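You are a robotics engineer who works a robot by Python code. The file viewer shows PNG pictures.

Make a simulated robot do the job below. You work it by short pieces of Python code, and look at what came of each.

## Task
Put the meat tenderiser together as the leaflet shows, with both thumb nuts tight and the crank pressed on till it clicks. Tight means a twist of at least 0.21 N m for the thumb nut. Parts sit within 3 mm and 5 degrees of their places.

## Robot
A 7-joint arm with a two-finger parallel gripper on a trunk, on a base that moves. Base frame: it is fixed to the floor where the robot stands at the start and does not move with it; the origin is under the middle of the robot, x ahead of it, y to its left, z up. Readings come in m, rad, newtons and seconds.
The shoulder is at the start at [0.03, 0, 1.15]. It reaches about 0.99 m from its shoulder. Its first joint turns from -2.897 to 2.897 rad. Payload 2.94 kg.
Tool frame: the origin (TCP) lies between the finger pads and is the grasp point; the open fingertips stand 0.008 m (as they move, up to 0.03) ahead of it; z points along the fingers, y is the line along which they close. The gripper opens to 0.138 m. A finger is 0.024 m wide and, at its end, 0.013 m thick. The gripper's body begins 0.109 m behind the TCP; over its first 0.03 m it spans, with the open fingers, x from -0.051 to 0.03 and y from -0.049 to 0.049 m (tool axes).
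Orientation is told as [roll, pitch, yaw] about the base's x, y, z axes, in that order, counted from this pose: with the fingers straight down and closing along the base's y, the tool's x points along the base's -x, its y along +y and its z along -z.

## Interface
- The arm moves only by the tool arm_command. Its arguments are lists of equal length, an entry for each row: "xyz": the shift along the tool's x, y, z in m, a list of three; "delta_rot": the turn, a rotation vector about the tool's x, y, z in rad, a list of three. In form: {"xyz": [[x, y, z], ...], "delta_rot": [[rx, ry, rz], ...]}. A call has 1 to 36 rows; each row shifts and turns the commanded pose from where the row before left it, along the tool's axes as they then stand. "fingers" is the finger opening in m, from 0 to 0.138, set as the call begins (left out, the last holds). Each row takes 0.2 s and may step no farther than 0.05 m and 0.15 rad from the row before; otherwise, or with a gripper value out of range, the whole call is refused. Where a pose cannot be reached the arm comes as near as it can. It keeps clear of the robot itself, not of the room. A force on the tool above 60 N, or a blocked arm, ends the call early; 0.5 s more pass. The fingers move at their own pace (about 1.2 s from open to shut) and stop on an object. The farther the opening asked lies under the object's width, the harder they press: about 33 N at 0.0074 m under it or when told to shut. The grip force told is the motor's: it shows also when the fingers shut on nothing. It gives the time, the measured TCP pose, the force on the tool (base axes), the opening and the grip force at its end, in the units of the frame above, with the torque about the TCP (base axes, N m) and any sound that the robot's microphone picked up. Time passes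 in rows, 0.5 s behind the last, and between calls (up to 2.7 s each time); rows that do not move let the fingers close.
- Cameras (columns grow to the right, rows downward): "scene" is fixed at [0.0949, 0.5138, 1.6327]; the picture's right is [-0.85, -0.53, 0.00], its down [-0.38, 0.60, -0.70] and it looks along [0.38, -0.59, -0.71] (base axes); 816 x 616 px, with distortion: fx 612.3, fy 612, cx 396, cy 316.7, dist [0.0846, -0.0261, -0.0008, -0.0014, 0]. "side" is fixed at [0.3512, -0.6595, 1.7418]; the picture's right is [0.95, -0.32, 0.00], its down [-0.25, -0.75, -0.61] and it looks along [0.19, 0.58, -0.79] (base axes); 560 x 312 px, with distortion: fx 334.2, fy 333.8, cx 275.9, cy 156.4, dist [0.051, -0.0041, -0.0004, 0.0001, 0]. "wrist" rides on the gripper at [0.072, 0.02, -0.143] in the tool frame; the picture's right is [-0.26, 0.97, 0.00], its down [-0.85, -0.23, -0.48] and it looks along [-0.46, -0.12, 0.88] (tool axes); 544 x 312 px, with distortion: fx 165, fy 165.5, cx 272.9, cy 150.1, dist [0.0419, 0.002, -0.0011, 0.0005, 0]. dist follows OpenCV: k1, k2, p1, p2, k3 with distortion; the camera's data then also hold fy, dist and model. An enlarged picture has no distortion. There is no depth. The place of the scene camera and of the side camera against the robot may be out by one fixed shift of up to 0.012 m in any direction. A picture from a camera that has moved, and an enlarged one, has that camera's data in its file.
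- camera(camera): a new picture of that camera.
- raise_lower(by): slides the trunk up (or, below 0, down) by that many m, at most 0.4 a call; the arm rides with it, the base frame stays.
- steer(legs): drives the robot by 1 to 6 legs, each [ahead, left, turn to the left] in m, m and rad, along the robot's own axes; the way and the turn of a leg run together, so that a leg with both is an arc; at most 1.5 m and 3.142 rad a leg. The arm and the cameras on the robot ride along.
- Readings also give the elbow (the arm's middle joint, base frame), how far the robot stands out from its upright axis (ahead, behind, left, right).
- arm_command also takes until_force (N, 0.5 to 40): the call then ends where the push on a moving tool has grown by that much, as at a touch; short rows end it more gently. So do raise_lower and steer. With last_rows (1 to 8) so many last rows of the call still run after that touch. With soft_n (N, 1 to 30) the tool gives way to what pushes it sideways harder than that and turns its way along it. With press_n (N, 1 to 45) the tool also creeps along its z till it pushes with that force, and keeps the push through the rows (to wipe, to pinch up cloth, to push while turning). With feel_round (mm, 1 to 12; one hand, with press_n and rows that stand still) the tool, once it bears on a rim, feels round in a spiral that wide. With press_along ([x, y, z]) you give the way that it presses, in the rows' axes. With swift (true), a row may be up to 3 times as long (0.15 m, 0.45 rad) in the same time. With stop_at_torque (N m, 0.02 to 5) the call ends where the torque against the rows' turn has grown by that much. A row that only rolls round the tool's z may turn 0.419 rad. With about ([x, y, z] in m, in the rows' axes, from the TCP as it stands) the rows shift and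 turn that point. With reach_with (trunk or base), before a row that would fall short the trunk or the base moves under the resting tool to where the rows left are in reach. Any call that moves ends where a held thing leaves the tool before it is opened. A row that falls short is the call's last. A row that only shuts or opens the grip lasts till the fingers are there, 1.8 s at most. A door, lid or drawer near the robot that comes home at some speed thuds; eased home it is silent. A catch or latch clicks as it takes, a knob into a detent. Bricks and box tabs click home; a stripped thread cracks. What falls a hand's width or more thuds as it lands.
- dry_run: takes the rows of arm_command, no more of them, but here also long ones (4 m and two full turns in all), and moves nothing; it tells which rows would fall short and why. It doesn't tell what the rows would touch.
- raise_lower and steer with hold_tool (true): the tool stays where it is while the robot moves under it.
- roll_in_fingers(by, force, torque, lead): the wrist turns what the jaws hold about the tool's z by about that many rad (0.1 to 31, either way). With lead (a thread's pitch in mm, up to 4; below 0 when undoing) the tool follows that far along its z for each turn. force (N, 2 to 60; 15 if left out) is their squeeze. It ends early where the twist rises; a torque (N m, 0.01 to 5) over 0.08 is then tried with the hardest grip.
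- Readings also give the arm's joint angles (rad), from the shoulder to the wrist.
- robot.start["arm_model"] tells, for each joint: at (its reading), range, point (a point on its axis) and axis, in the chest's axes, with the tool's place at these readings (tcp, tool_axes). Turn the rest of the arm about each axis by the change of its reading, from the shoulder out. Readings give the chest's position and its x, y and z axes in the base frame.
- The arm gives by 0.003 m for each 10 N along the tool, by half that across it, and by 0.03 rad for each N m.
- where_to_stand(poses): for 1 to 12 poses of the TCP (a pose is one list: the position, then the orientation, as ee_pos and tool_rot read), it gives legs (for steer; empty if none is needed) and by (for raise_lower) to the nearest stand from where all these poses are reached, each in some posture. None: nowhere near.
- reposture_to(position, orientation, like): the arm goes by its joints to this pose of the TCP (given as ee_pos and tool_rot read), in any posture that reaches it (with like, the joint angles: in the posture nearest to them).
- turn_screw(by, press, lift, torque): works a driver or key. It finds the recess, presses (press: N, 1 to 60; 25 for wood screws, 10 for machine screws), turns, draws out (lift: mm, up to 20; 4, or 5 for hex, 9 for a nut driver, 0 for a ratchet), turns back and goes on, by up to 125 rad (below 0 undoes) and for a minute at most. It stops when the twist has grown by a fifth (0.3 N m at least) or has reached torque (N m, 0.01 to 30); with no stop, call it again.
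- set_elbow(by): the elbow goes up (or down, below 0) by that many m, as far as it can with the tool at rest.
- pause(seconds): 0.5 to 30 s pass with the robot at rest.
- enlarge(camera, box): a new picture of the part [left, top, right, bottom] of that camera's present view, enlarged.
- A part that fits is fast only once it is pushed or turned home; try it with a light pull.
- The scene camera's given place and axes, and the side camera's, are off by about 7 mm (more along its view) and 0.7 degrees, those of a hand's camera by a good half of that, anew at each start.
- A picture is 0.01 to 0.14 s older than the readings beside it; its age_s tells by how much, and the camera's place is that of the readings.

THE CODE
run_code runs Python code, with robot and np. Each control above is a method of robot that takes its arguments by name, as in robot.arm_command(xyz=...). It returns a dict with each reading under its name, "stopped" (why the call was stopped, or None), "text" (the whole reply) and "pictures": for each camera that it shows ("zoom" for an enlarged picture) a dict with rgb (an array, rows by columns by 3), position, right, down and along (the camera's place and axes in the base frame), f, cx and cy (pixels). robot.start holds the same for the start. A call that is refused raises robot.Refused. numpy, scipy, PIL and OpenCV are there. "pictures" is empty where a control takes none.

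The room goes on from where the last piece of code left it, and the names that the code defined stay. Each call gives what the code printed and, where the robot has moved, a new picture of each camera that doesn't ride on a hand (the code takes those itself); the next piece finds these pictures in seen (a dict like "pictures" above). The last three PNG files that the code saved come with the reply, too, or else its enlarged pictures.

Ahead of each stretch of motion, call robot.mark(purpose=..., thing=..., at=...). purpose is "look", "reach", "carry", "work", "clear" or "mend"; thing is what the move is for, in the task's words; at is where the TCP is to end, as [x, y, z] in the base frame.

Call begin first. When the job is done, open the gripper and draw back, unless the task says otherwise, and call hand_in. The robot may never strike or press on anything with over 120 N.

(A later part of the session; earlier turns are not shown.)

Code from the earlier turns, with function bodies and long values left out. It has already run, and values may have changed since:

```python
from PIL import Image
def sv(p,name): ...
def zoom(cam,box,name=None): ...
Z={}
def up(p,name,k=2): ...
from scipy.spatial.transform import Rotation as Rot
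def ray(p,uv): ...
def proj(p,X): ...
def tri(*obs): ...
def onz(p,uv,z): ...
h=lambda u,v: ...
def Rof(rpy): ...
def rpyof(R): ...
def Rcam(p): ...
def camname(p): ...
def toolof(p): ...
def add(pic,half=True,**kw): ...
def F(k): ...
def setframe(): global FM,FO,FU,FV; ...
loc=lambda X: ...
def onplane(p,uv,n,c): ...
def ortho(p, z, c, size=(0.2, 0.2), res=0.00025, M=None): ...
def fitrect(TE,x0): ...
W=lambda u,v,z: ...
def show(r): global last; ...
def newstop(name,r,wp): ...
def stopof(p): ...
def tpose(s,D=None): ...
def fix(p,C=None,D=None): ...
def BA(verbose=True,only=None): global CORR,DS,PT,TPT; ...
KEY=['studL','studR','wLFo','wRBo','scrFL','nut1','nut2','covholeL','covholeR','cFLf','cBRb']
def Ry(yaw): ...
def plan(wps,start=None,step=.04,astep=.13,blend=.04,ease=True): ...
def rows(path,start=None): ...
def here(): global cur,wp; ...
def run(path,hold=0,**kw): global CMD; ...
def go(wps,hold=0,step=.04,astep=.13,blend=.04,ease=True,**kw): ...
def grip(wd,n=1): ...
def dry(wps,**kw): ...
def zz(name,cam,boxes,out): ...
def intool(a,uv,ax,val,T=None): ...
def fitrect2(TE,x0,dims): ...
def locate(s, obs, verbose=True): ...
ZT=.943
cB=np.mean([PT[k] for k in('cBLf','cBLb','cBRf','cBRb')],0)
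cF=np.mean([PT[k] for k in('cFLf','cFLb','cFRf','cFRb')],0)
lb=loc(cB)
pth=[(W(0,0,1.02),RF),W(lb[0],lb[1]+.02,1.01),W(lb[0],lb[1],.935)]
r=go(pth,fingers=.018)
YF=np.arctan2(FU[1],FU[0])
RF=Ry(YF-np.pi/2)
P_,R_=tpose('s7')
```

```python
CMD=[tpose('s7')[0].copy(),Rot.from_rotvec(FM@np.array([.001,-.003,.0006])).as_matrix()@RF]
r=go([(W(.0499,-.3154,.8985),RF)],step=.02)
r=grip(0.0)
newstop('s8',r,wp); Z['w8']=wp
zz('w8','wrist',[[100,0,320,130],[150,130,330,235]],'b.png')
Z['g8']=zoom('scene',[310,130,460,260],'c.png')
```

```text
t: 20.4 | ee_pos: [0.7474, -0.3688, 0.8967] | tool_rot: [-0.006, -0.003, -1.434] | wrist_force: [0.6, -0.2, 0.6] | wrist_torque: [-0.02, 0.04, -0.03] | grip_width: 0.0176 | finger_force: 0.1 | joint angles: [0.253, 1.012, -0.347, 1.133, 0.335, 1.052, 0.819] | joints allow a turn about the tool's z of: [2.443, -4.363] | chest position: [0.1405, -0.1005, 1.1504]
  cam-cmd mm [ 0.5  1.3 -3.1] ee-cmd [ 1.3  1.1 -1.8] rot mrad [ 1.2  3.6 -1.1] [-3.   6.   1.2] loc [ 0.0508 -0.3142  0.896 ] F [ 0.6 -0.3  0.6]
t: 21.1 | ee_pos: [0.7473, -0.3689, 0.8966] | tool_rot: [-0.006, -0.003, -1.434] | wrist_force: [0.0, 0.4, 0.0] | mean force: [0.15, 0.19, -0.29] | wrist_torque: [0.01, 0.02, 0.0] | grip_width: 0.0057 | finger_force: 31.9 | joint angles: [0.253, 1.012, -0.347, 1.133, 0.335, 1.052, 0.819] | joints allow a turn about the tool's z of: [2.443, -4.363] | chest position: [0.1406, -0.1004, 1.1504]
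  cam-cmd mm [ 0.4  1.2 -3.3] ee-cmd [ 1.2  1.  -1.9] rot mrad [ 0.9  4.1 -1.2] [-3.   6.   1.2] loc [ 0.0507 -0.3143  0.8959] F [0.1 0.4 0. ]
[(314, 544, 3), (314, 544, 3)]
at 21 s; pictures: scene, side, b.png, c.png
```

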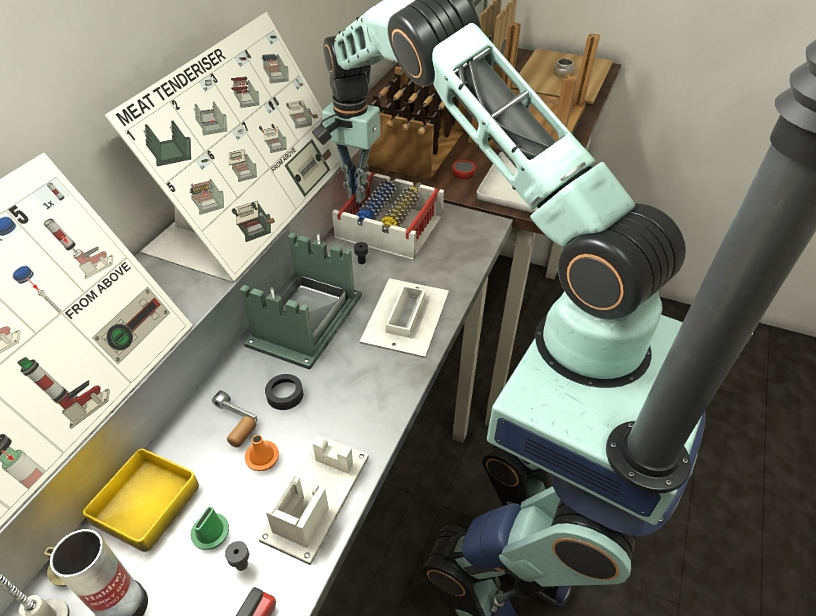

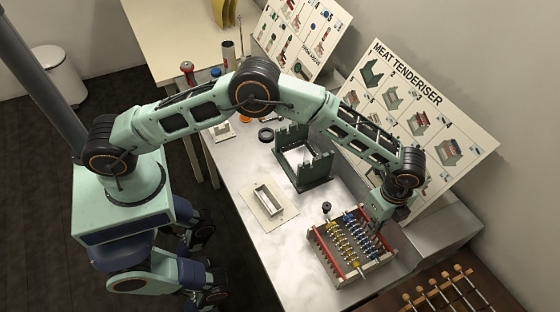

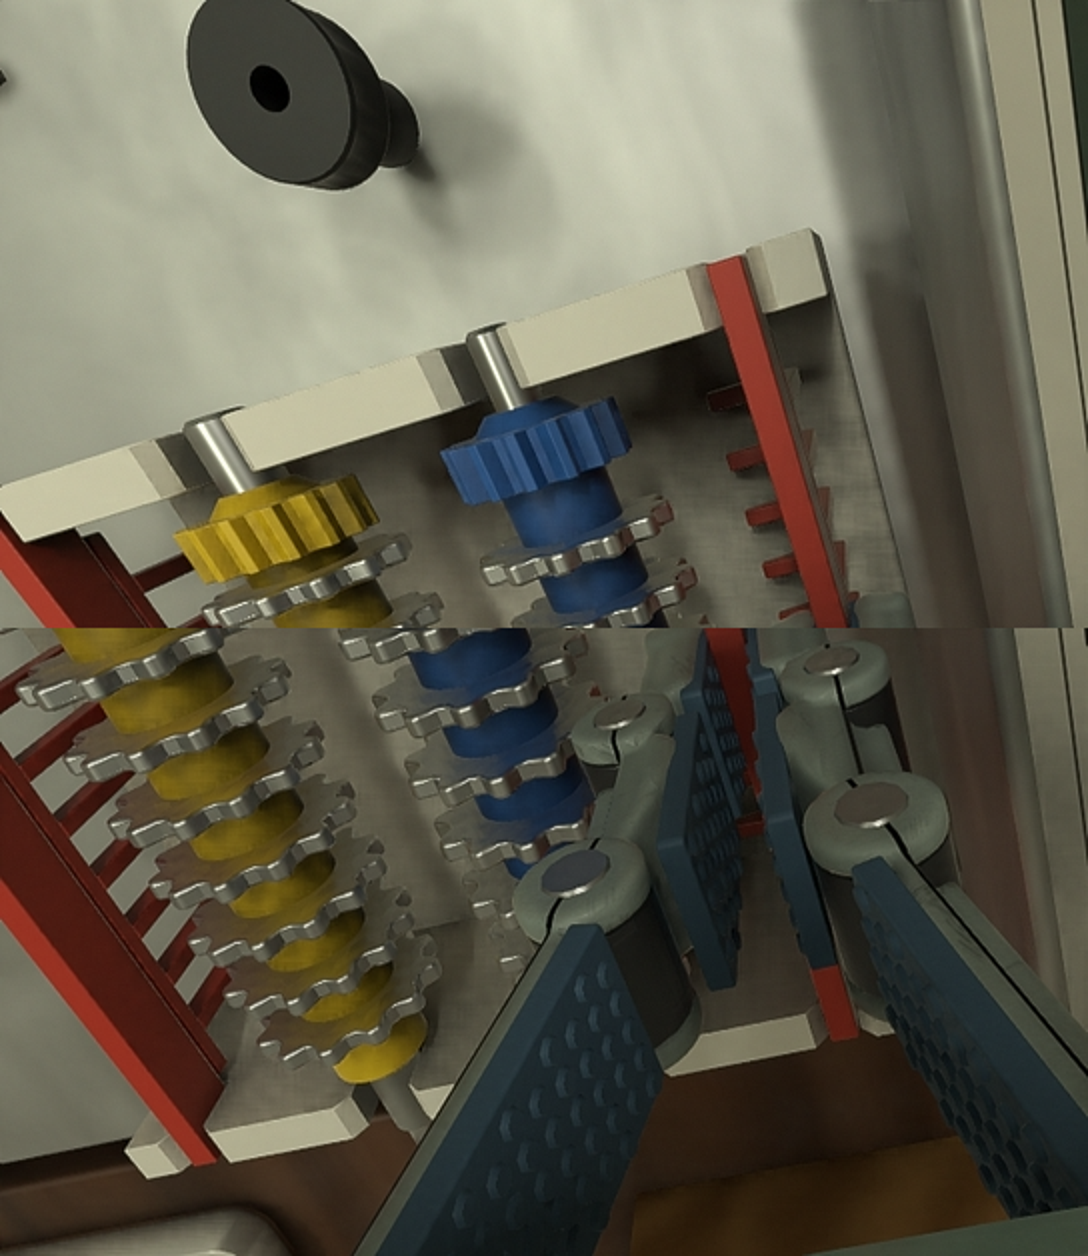

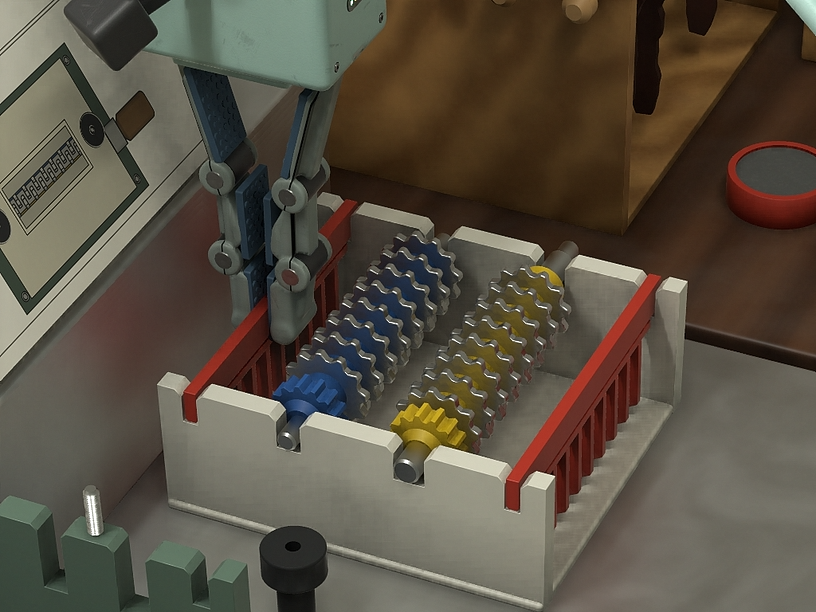

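```python
rk=[onz(F('w7a'),h(*uv),.884) for uv in [(823,131),(835,186)]]+[onz(F('w7b'),h(226,1048-628),.884)]
locate('s8',[('w8a',PT['nut1'],h(270,88)),('w8a',rk[0],h(809,228)),('w8a',rk[1],h(826,294)),('w8b',PT['cFRf'],h(192,1166-628)),('w8b',PT['cFRb'],h(216,1162-628)),('w8b',rk[2],h(148,1179-628))])
c4=[onz(F('w8a'),h(706,265),.8835),onz(F('w8a'),h(741,255),.8835),onz(F('w8b'),h(833,1041-628),.8835),onz(F('w8b'),h(859,1036-628),.8835)]
print([loc(c) for c in c4]); P_,R_=tpose('s8'); print('in tool',R_.T@(np.mean(c4,0)-P_))
for o in [[('w8a',h(707,398)),('w7a',h(735,275))],[('w8a',h(727,457)),('w7a',h(750,327))],[('w8a',h(747,512)),('w7a',h(765,376))]]:
    X,e=tri(*[(F(a),b) for a,b in o]); print('tooth',loc(X),e,[loc(onz(F('w8a'),o[0][1],z)) for z in (.825,.835)])
for uv in [(660,512),(483,570)]: print('blade',loc(onz(F('w8a'),h(*uv),.874)))
for uv in [(796,835-624),(850,812-624),(873,765-624)]: print('tooth side',loc(onplane(F('rack_s4'),h(*uv),FV,W(0,-.374,0))))
for uv in [(288,1100-624),(300,1060-624)]: print('tooth F',loc(onplane(F('rack_s4'),h(*uv),FU,W(-.1024,0,0))))
print('plate end',loc(onplane(F('w8b'),h(222,1075-628),FU,W(-.097,0,0))),loc(onplane(F('w8a'),h(101,534),FU,W(-.097,0,0))),loc(onplane(F('w8a'),h(84,538),FU,W(-.097,0,0))))
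```

```text
tool [ 0.0508 -0.3142  0.8958] tilt mrad [-0.5  4.9  0.1] -cmd [ 0.9  1.2 -2.7] res mm [-0.2  0.1  0.2 -0.3 -0.   0.3  0.6 -0.1 -0.1 -0.1 -0.3  0. ]
[array([ 0.0472, -0.235 ,  0.8835]), array([ 0.0532, -0.2351,  0.8835]), array([ 0.0476, -0.3958,  0.8835]), array([ 0.0532, -0.3958,  0.8835])]
in tool [-0.0012 -0.0005  0.0123]
tooth [ 0.0353 -0.2567  0.8556] [0.1, 0.1] [array([ 0.0296, -0.2591,  0.825 ]), array([ 0.0315, -0.2582,  0.835 ])]
tooth [ 0.0337 -0.2705  0.8455] [0.2, 0.2] [array([ 0.0298, -0.2734,  0.825 ]), array([ 0.0316, -0.2719,  0.835 ])]
tooth [ 0.0323 -0.2856  0.8357] [0.2, 0.2] [array([ 0.0303, -0.2878,  0.825 ]), array([ 0.0321, -0.2856,  0.835 ])]
blade [ 0.0225 -0.2726  0.874 ]
blade [-0.0169 -0.2743  0.874 ]
tooth side [ 0.0286 -0.374   0.8431]
tooth side [ 0.0455 -0.374   0.8377]
tooth side [ 0.0414 -0.374   0.8705]
tooth F [-0.1024 -0.3702  0.8277]
tooth F [-0.1024 -0.3687  0.8511]
plate end [-0.097  -0.3847  0.8678] [-0.097  -0.2477  0.8644] [-0.097  -0.2474  0.8686]
at 21 s; pictures: none, as the robot has not moved
```

```python
robot.mark(purpose='carry',thing='rear comb',at=W(.0467,.0012,.955).tolist())
CMD[0]=CMD[0]+FM@np.array([0,.0005,-.001])
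r=go([W(.0505,-.3149,1.04),W(.0467,.0012,1.04),W(.0467,.0012,.988)],blend=.03)
newstop('s9',r,wp); Z['w9']=wp; up(wp,'a.png')
zz('w9','wrist',[[130,0,320,110],[170,150,330,235]],'b.png')
Z['g9']=zoom('scene',[228,215,364,317],'c.png')
```

```text
t: 24.5 | ee_pos: [0.7009, -0.0585, 0.9858] | tool_rot: [-0.006, -0.003, -1.434] | wrist_force: [0.5, -1.1, 0.0] | wrist_torque: [-0.01, -0.01, 0.0] | grip_width: 0.0057 | finger_force: 31.8 | joint angles: [-0.323, 0.607, -0.34, 1.606, 0.229, 0.974, 1.342] | joints allow a turn about the tool's z of: [2.269, -5.236] | chest position: [0.1406, -0.1004, 1.1504]
  cam-cmd mm [ 1.2 -2.3 -2.6] ee-cmd [ 0.4 -1.8 -2.2] rot mrad [ 2.  4. -2.] [-3.   6.   1.2] loc [ 0.0475 -0.0008  0.9856] F [ 0.3 -1.2  0. ]
[(314, 544, 3), (314, 544, 3)]
at 24 s; pictures: scene, side, a.png, b.png, c.png
```

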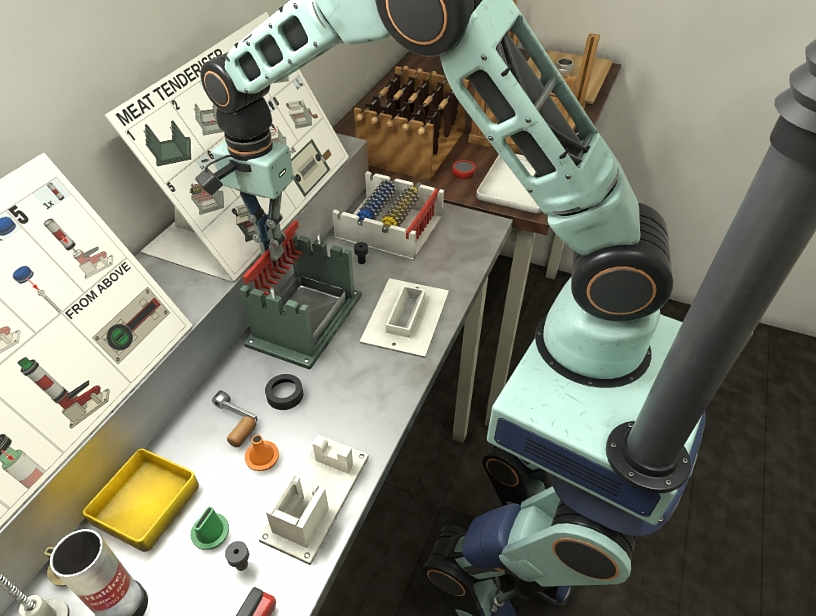

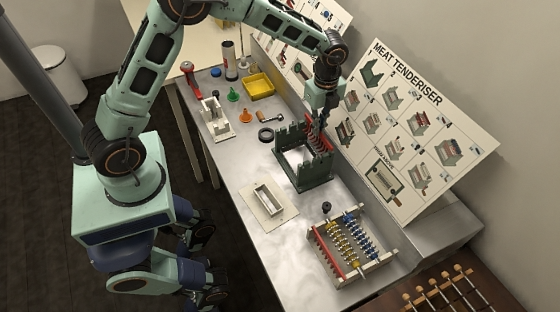

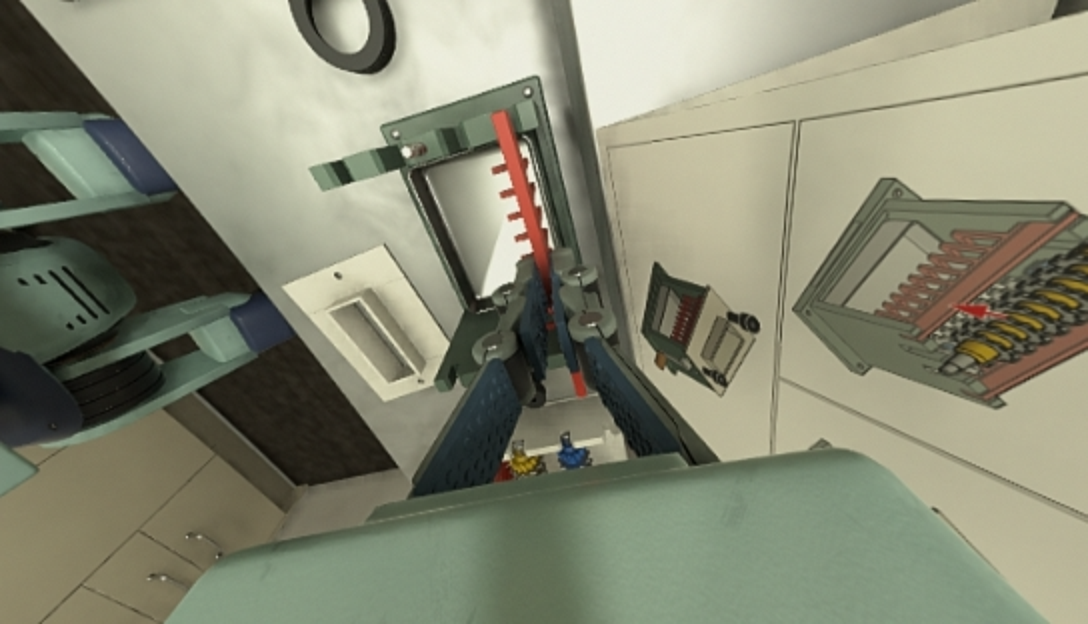

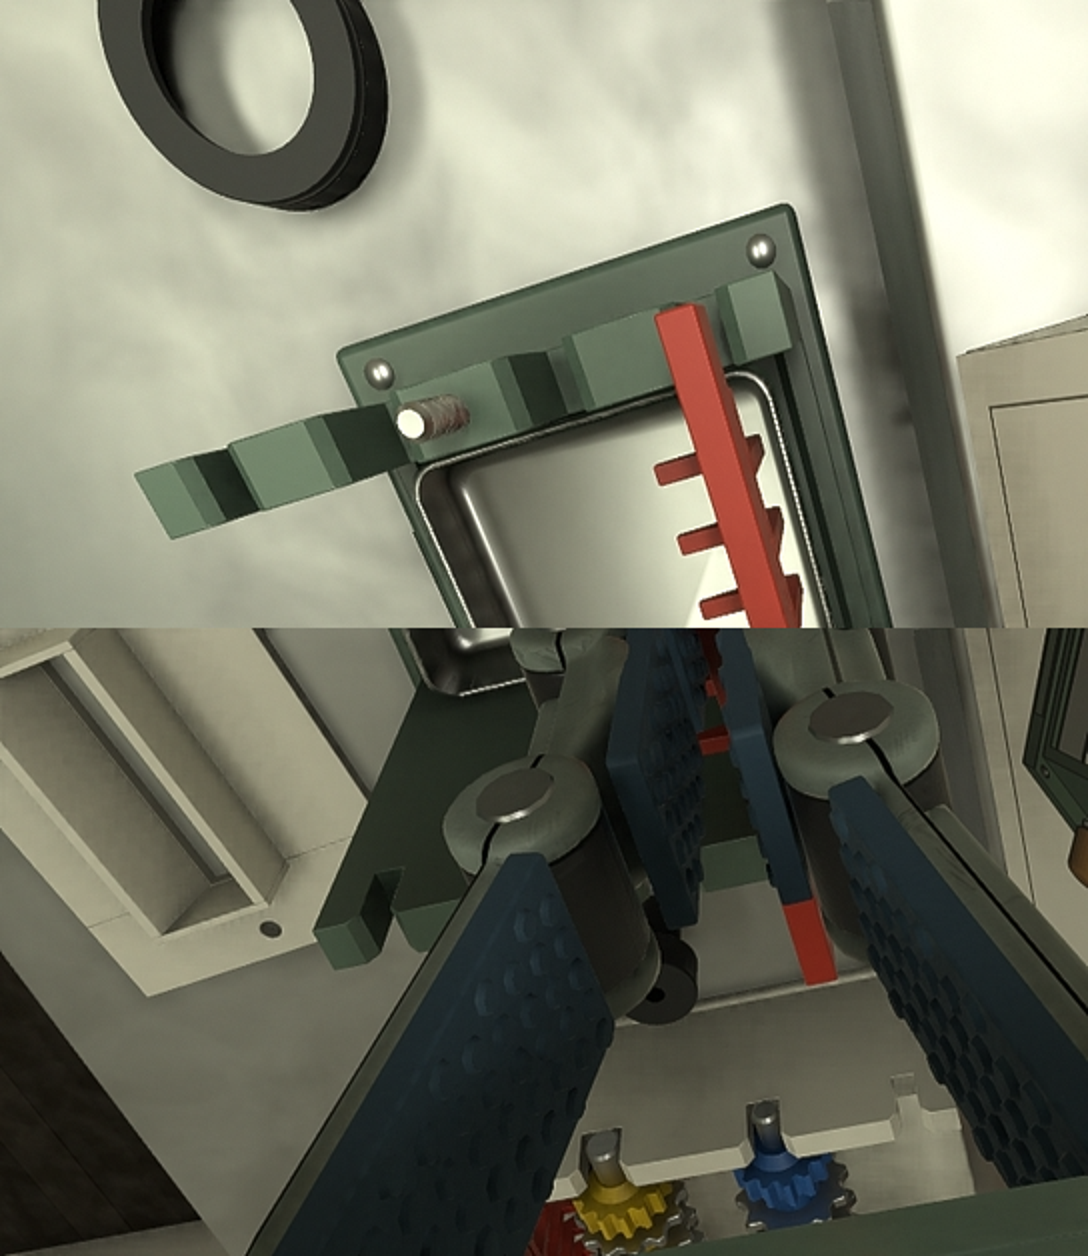

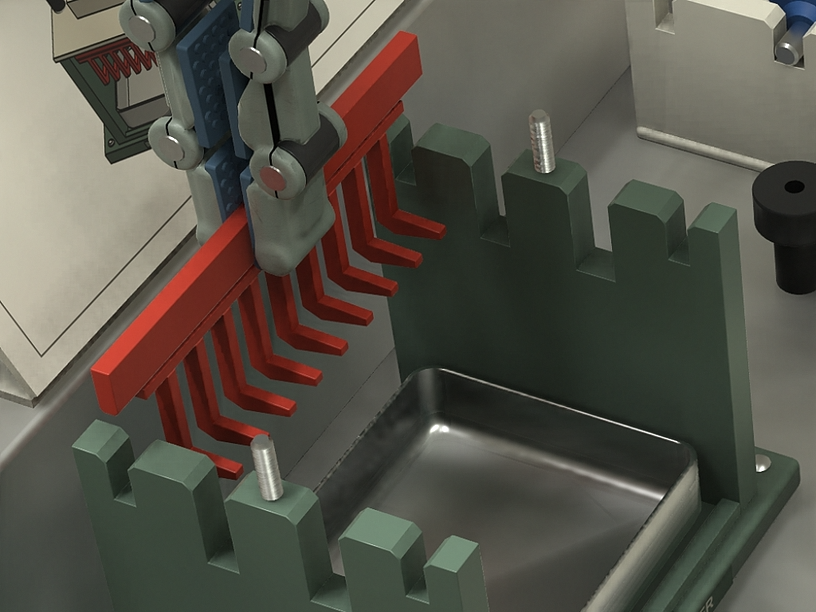

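```python
locate('s9',[('w9a',W(-.06,.081,ZT),h(134,474)),('w9a',W(-.06,.069,ZT),h(171,539)),('w9a',W(.06,.081,ZT),h(772,271)),('w9a',W(.06,.069,ZT),h(790,347)),('w9a',PT['studL'],h(411,423)),('w9a',PT['scrFL'],h(380,373)),('w9a',PT['scrBL'],h(761,251)),('w9b',W(-.06,-.069,ZT),h(313,933-628)),('w9b',W(-.06,-.081,ZT),h(334,970-628)),('w9b',PT['covholeR'],h(270,928-628))])
def T2(*o):
    X,e=tri(*[(F(a),b) for a,b in o]); print(loc(X),e); return X
q=[T2(('w9a',h(654,315)),('g9',(110,375))),T2(('w9a',h(694,303)),('g9',(91,369))),T2(('w9b',h(807,986-628)),('g9',(417,35))),T2(('w9b',h(837,980-628)),('g9',(401,31)))]
print(loc(np.mean(q,0)))
uc=loc(q[0])[0]
for uv in [(117,414),(148,398),(403,111),(423,73)]: print(loc(onplane(F('g9'),uv,FU,W(uc,0,0))))
```

```text
tool [ 0.047  -0.0006  0.9858] tilt mrad [-2.   4.5 -0.5] -cmd [ 0.3 -1.8 -2.2] res mm [-0.4 -0.2 -0.2  0.1  0.  -0.4  0.4  0.2 -0.1  0.2 -0.   0.4  0.4  0.3 -0.6 -0.8 -0.1 -0.2  0.4  0.2]
[0.0431 0.0784 0.9731] [0.3, 0.3]
[0.049  0.0783 0.973 ] [0.2, 0.2]
[ 0.0436 -0.0826  0.9732] [0.1, 0.1]
[ 0.0492 -0.0829  0.9728] [0.1, 0.1]
[ 0.0463 -0.0022  0.973 ]
[0.0431 0.0789 0.9596]
[0.0431 0.0656 0.9542]
[ 0.0431 -0.0693  0.9548]
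[ 0.0431 -0.082   0.9598]
at 24 s; pictures: none, as the robot has not moved
```

```python
L=lambda u,v,z:FM@np.array([u,v,z])
c=CMD[0].copy()
r=go([c+L(0,.0021,-.004),c+L(0,.0021,-.0345)],step=.004,blend=.002,ease=False,until_force=5)
newstop('s10',r,wp)
zz('w10','wrist',[[130,0,320,110]],'b.png')
Z['g10']=zoom('scene',[228,215,364,317],'c.png')
```

```text
t: 26.8 | ee_pos: [0.6997, -0.0551, 0.9587] | tool_rot: [-0.006, -0.003, -1.434] | wrist_force: [-1.3, 0.2, 0.1] | wrist_torque: [0.01, -0.03, 0.0] | grip_width: 0.0057 | finger_force: 32.1 | joint angles: [-0.325, 0.644, -0.328, 1.627, 0.243, 0.916, 1.34] | joints allow a turn about the tool's z of: [2.269, -5.236] | chest position: [0.1405, -0.1004, 1.1503] | stopped in row 9: the force on the tool changed by as much as was asked; the commanded pose now lies on the row's line, as far along as the tool got
  cam-cmd mm [ 0.7 -0.2  4.7] ee-cmd [-0.3 -0.3  5.2] rot mrad [-1.4  4.7 -1.1] [-3.   6.   1.2] loc [0.0469 0.003  0.9584] F [-1.3  0.4  0.1]
STOPPED stopped in row 9: the force on the tool changed by as much as was asked; the commanded pose now lies on the row's line, as far along as the tool got
[(314, 544, 3)]
at 27 s; pictures: scene, side, b.png, c.png
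```

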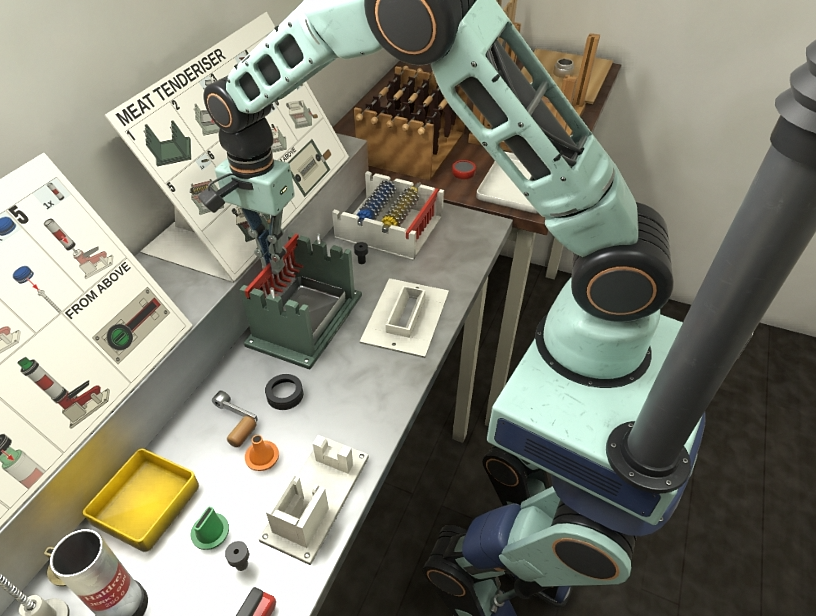

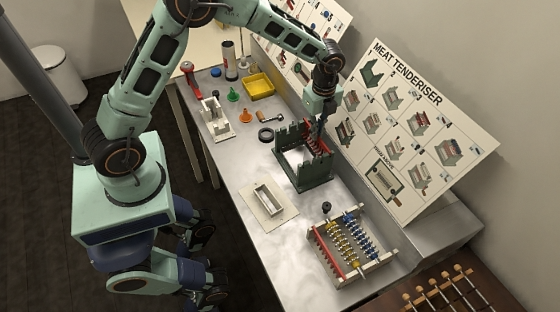

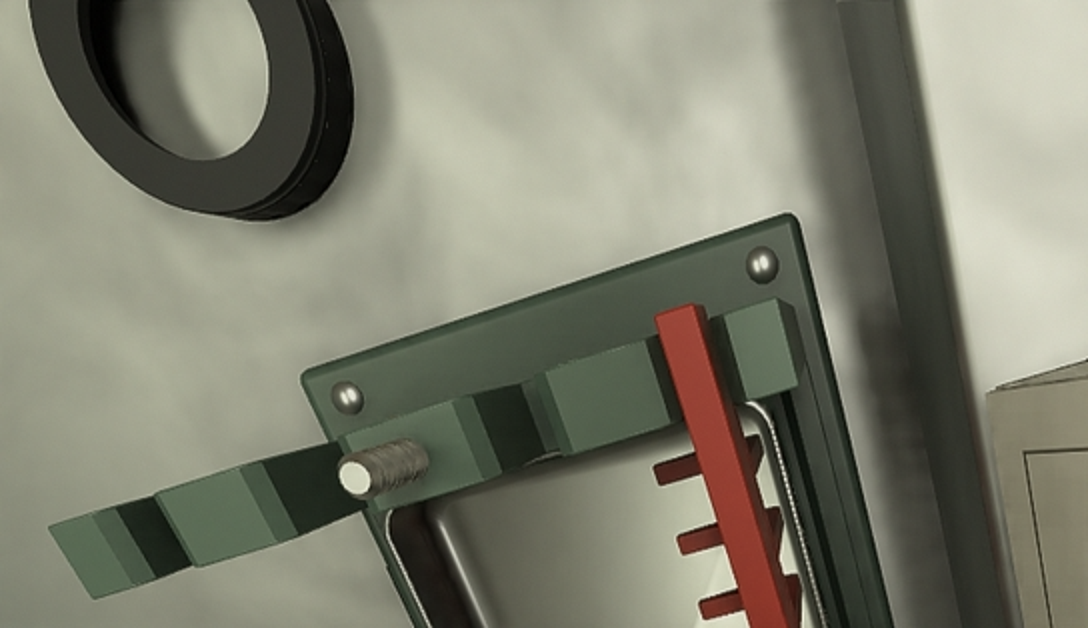

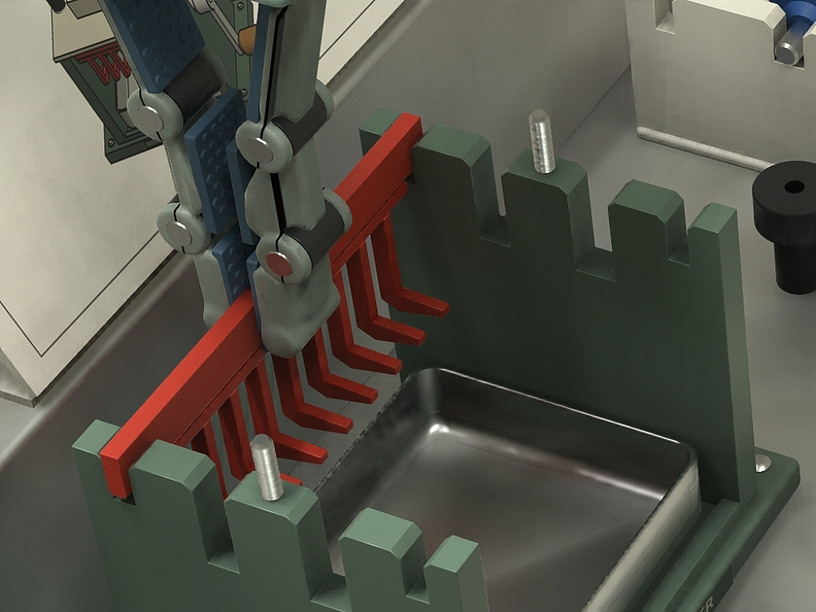

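```python
def run(path,hold=0,**kw):
    global CMD
    import re
    path=list(path)+[path[-1]]*hold; a,b=rows(path); P0=CMD[0].copy(); r=robot.arm_command(xyz=a,delta_rot=b,**kw); show(r)
    CMD=[path[-1][0].copy(),path[-1][1].copy()]; here()
    if r['stopped']:
        m=re.search(r'row (\d+)',r['stopped'])
        if m and "row's line" in r['stopped']:
            i=int(m.group(1))-1; A=P0 if i==0 else path[i-1][0]; d=path[i][0]-A; d/=np.linalg.norm(d)+1e-12
            CMD=[A+d*((cur[0]-A)@d),path[i][1].copy()]
        else: CMD=[cur[0].copy(),CMD[1]]
        print('  CMD now',loc(CMD[0]))
    return r
locate('s10',[('w10a',W(-.06,.081,ZT),h(47,529)),('w10a',W(-.06,.069,ZT),h(94,600)),('w10a',W(.06,.081,ZT),h(776,296)),('w10a',W(.06,.069,ZT),h(797,386)),('w10a',PT['studL'],h(354,478)),('w10a',PT['scrFL'],h(347,398)),('w10a',PT['scrBL'],h(762,264))])
print(loc(onz(F('w10a'),h(674,309),.9457)))
CMD[0]=W(.0467,.0033,tpose('s10')[0][2])
c=CMD[0].copy()
r=go([c+L(0,-.0016,0),c+L(0,-.0016,-.007)],step=.002,blend=.0005,ease=False,until_force=5)
Z['g10']=zoom('scene',[228,215,364,317],'c.png')
```

```text
tool [0.0467 0.0039 0.9592] tilt mrad [-3.   5.2 -1.1] -cmd [-0.1  0.9  0.7] res mm [-0.3 -0.5 -0.4 -0.1 -0.2 -0.1  0.1 -0.   0.   0.1  0.2  0.   0.4  0.4]
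[0.046  0.0831 0.9457]
t: 28.4 | ee_pos: [0.7011, -0.0576, 0.9581] | tool_rot: [-0.002, 0.0, -1.435] | wrist_force: [-0.4, -0.5, -0.9] | wrist_torque: [-0.02, 0.02, -0.07] | grip_width: 0.0057 | finger_force: 31.7 | joint angles: [-0.318, 0.646, -0.326, 1.63, 0.246, 0.909, 1.333] | joints allow a turn about the tool's z of: [2.269, -5.236] | chest position: [0.1406, -0.1005, 1.1503] | stopped in row 5: the force on the tool changed by as much as was asked; the commanded pose now lies on the row's line, as far along as the tool got
  cam-cmd mm [ 0.4 -1.3  4.5] ee-cmd [ 0.7 -1.4  5.9] rot mrad [ 3.2  0.7 -2.1] [-0.   2.   0.2] loc [0.0473 0.0004 0.9574] F [-0.5 -0.4 -0.9]
  CMD now [0.0467 0.0017 0.9574]
at 28 s; pictures: scene, side, c.png
```

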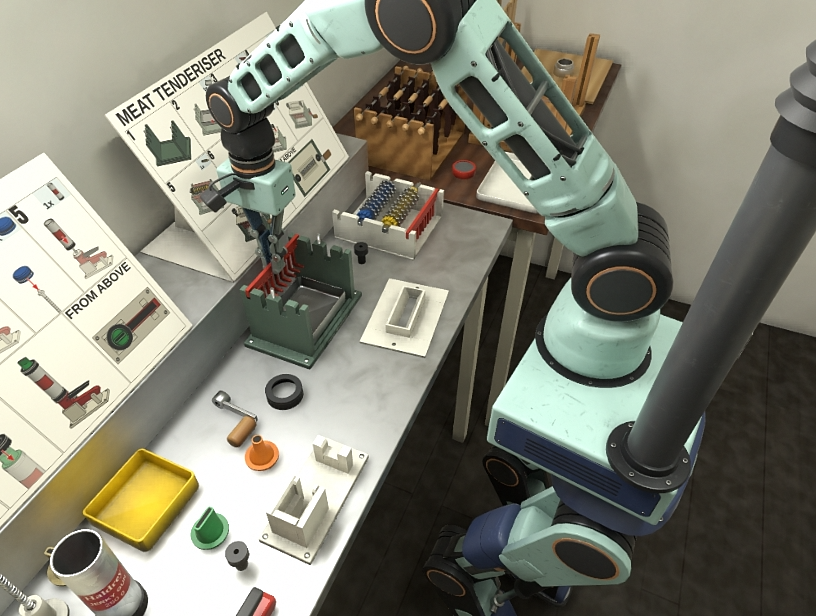

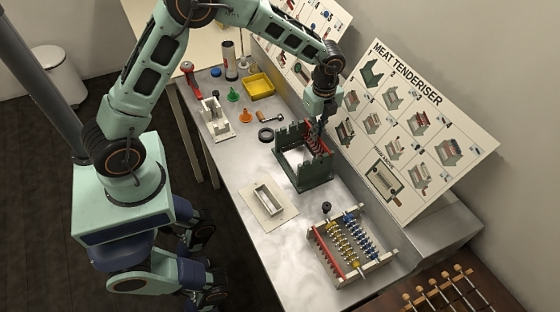

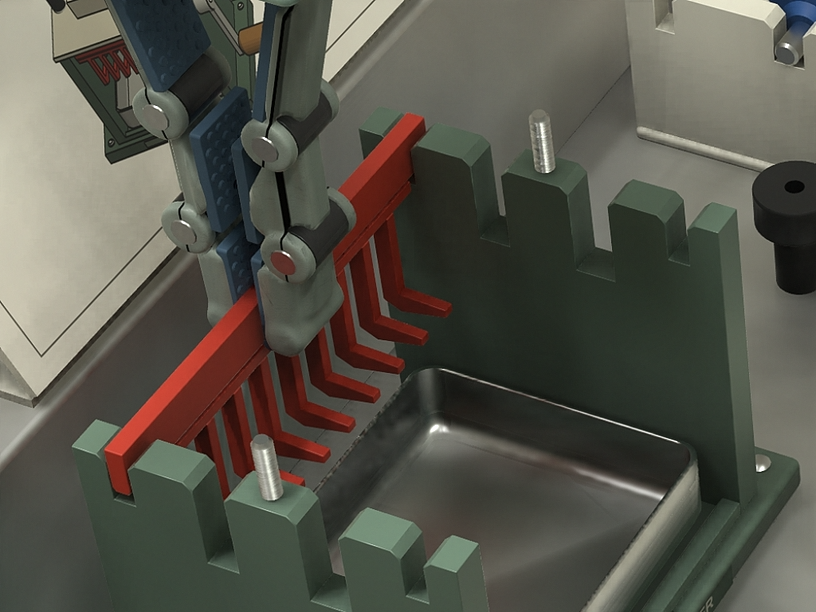

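```python
newstop('s11',r,wp)
def crop(p,box,k=4):
    im=Image.fromarray(np.asarray(p['rgb']).astype('uint8')).crop(box); return np.array(im.resize((im.width*k,im.height*k),Image.BICUBIC))
def gam(a,g=.7): return (255*(a/255.)**g).astype('uint8')
sv({'rgb':gam(np.hstack([crop(Z['g10'],(60,400,200,540)),crop(Z['g10'],(340,90,480,230))]))},'a.png')
Z['g11_s']=zoom('side',[295,130,365,180]); up({'rgb':gam(Z['g11_s']['rgb'])},'b.png')
zz('w11','wrist',[[130,0,320,110]],'c.png')
```

```text
[(314, 544, 3)]
at 28 s; pictures: a.png, b.png, c.png
```

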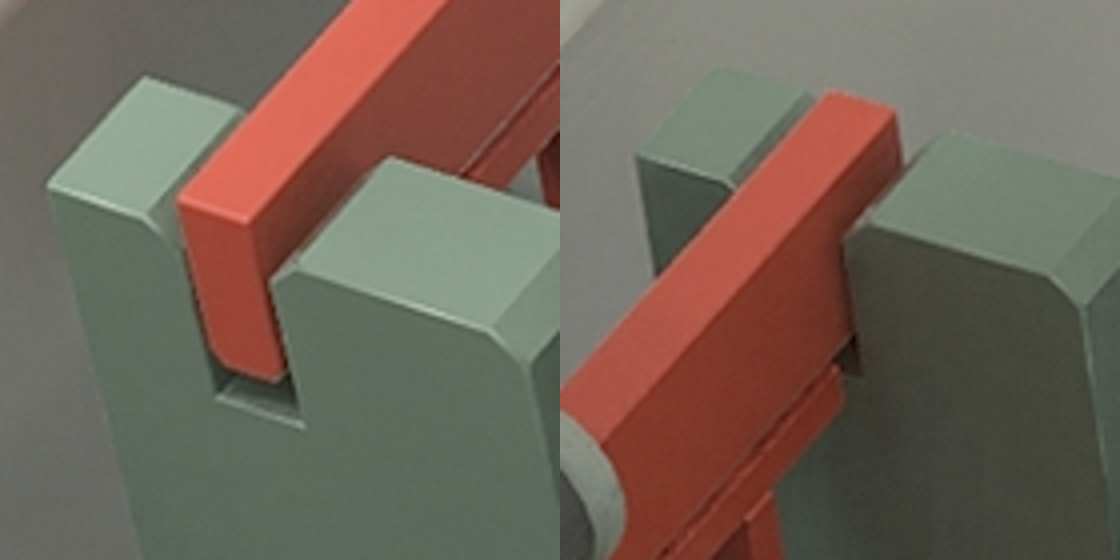

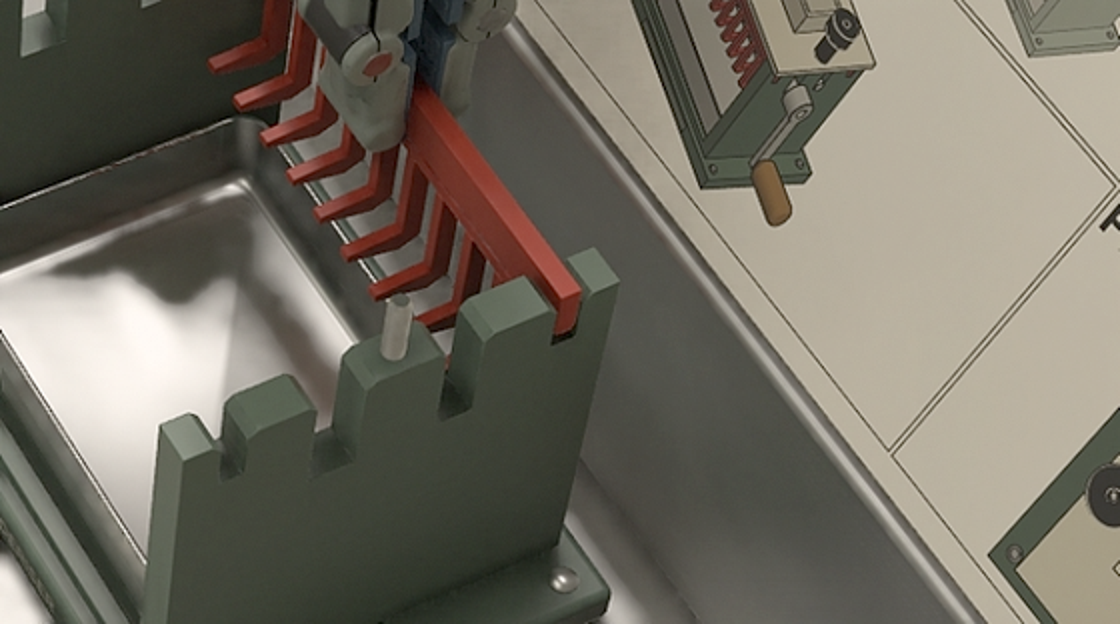

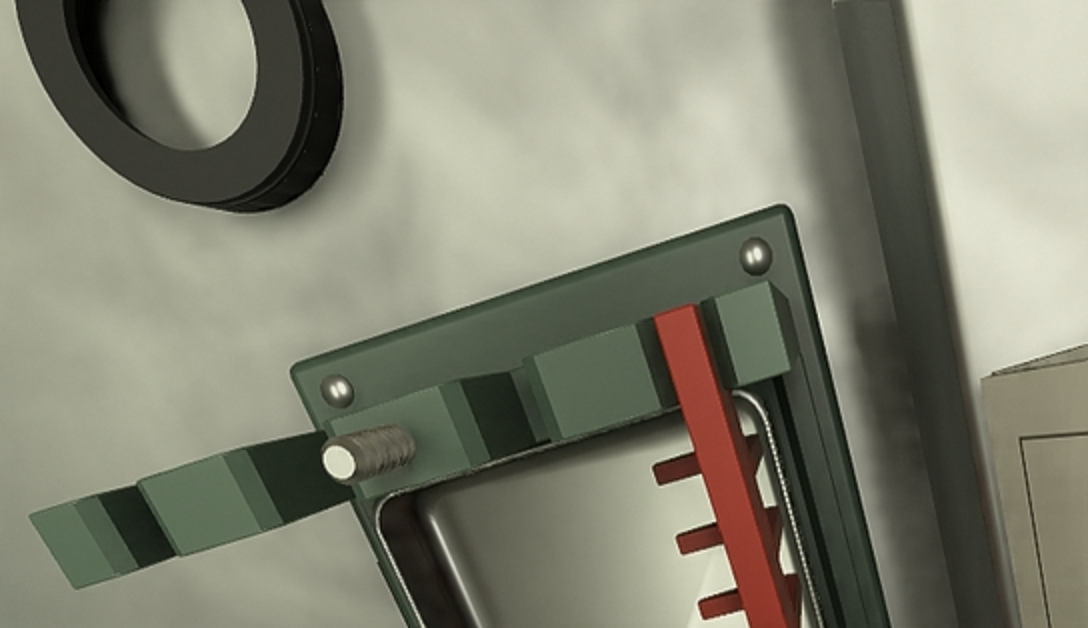

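```python
r=go([CMD[0]+L(0,0,-.0033)],step=.002,ease=False,hold=2)
Z['g10']=zoom('scene',[228,215,364,317])
sv({'rgb':gam(np.hstack([crop(Z['g10'],(60,400,200,540)),crop(Z['g10'],(340,90,480,230))]))},'a.png')
```

```text
t: 29.2 | ee_pos: [0.7011, -0.057, 0.9561] | tool_rot: [-0.004, 0.0, -1.437] | wrist_force: [-1.8, -1.1, 1.6] | mean force: [-2.26, -1.67, 1.3] | wrist_torque: [-0.11, 0.03, -0.09] | grip_width: 0.0057 | finger_force: 32.1 | joint angles: [-0.318, 0.651, -0.326, 1.627, 0.248, 0.908, 1.335] | joints allow a turn about the tool's z of: [2.269, -5.236] | chest position: [0.1416, -0.0999, 1.1509]
  cam-cmd mm [ 1.6 -1.  -0.2] ee-cmd [ 0.8 -0.8  2. ] rot mrad [ 1.1  4.  -3.4] [ 0.   4.  -1.8] loc [0.0479 0.0008 0.955 ] F [-1.9 -0.8  1.6]
at 29 s; pictures: scene, side, a.png
```

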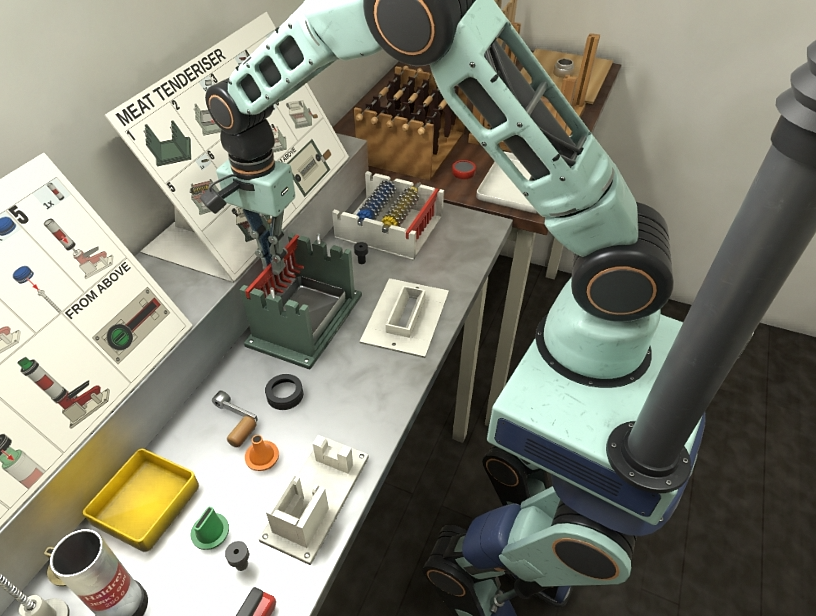

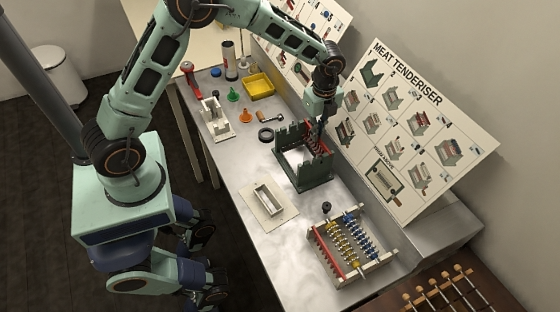

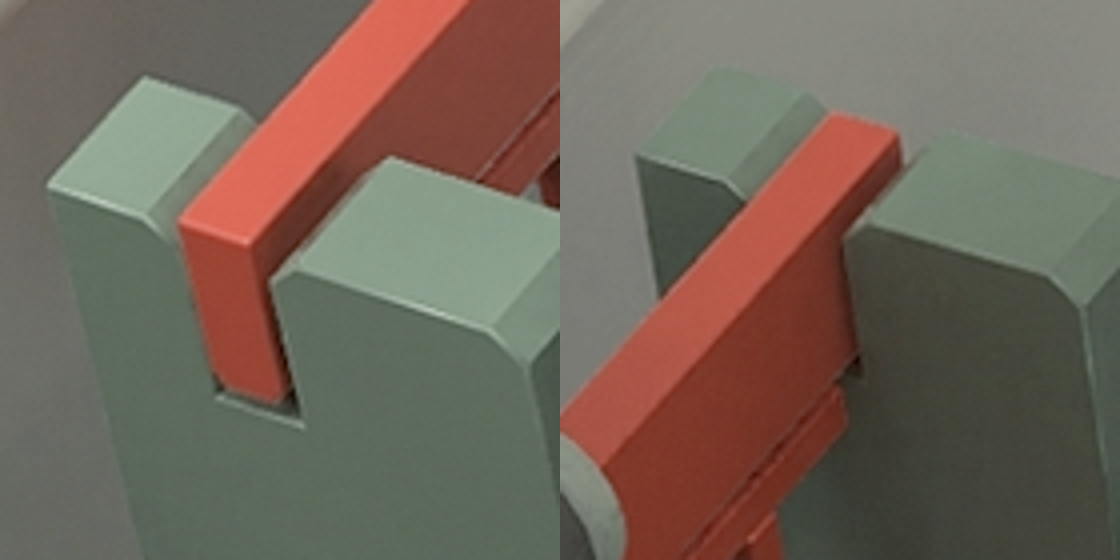

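```python
robot.mark(purpose='clear',thing='rear comb',at=W(.0467,.0017,1.0).tolist())
r=grip(.018)
robot.mark(purpose='reach',thing='front comb',at=W(-.0997,-.3155,.897).tolist())
r=go([W(.0467,.0017,1.015),W(-.0997,-.3155,1.0),W(-.0997,-.3155,.8975)],blend=.035)
r=grip(0.0)
newstop('s12',r,wp); Z['w12']=wp
zz('w12','wrist',[[180,0,400,130],[220,130,400,235]],'b.png')
Z['g12']=zoom('scene',[228,215,364,317],'c.png')
```

```text
t: 29.9 | ee_pos: [0.7016, -0.0565, 0.9547] | tool_rot: [-0.004, -0.001, -1.437] | wrist_force: [0.5, 0.5, 0.8] | mean force: [-0.83, -0.46, 0.74] | wrist_torque: [-0.02, -0.01, 0.02] | grip_width: 0.0179 | finger_force: 0.1 | joint angles: [-0.318, 0.654, -0.326, 1.623, 0.248, 0.908, 1.337] | joints allow a turn about the tool's z of: [2.269, -5.236] | chest position: [0.1419, -0.0998, 1.1509]
  cam-cmd mm [ 2.4 -0.3 -1.3] ee-cmd [ 1.4 -0.4  0.6] rot mrad [ 2.4  2.3 -2. ] [-1.   4.  -1.8] loc [0.0486 0.0014 0.9537] F [0.6 0.4 0.8]
t: 33.3 | ee_pos: [0.5992, -0.3887, 0.8984] | tool_rot: [-0.004, 0.0, -1.437] | wrist_force: [0.2, -1.0, 0.8] | wrist_torque: [-0.04, 0.0, -0.03] | grip_width: 0.0179 | finger_force: 0.1 | joint angles: [0.325, 0.726, -0.361, 1.71, 0.339, 0.771, 0.586] | joints allow a turn about the tool's z of: [2.967, -4.538] | chest position: [0.1418, -0.0997, 1.1509]
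  cam-cmd mm [ 2.  -0.3  0.1] ee-cmd [1.4 1.5 0.9] rot mrad [ 0.7  3.4 -1.8] [ 0.   4.  -1.8] loc [-0.098  -0.3149  0.898 ] F [ 0.1 -1.   0.8]
t: 34.1 | ee_pos: [0.5988, -0.3902, 0.898] | tool_rot: [-0.007, -0.001, -1.436] | wrist_force: [-1.9, -0.1, 0.1] | mean force: [-0.89, -0.49, -0.1] | wrist_torque: [-0.02, 0.08, 0.03] | grip_width: 0.0058 | finger_force: 32.0 | joint angles: [0.325, 0.726, -0.361, 1.71, 0.339, 0.771, 0.586] | joints allow a turn about the tool's z of: [2.967, -4.538] | chest position: [0.1418, -0.0998, 1.1509]
  cam-cmd mm [ 1.   1.5 -0.9] ee-cmd [0.8 0.1 0.5] rot mrad [ 2.   5.1 -2.2] [-1.   7.  -0.8] loc [-0.0988 -0.3147  0.8973] F [-1.9  0.2  0.1]
[(314, 544, 3), (314, 544, 3)]
at 34 s; pictures: scene, side, b.png, c.png
```

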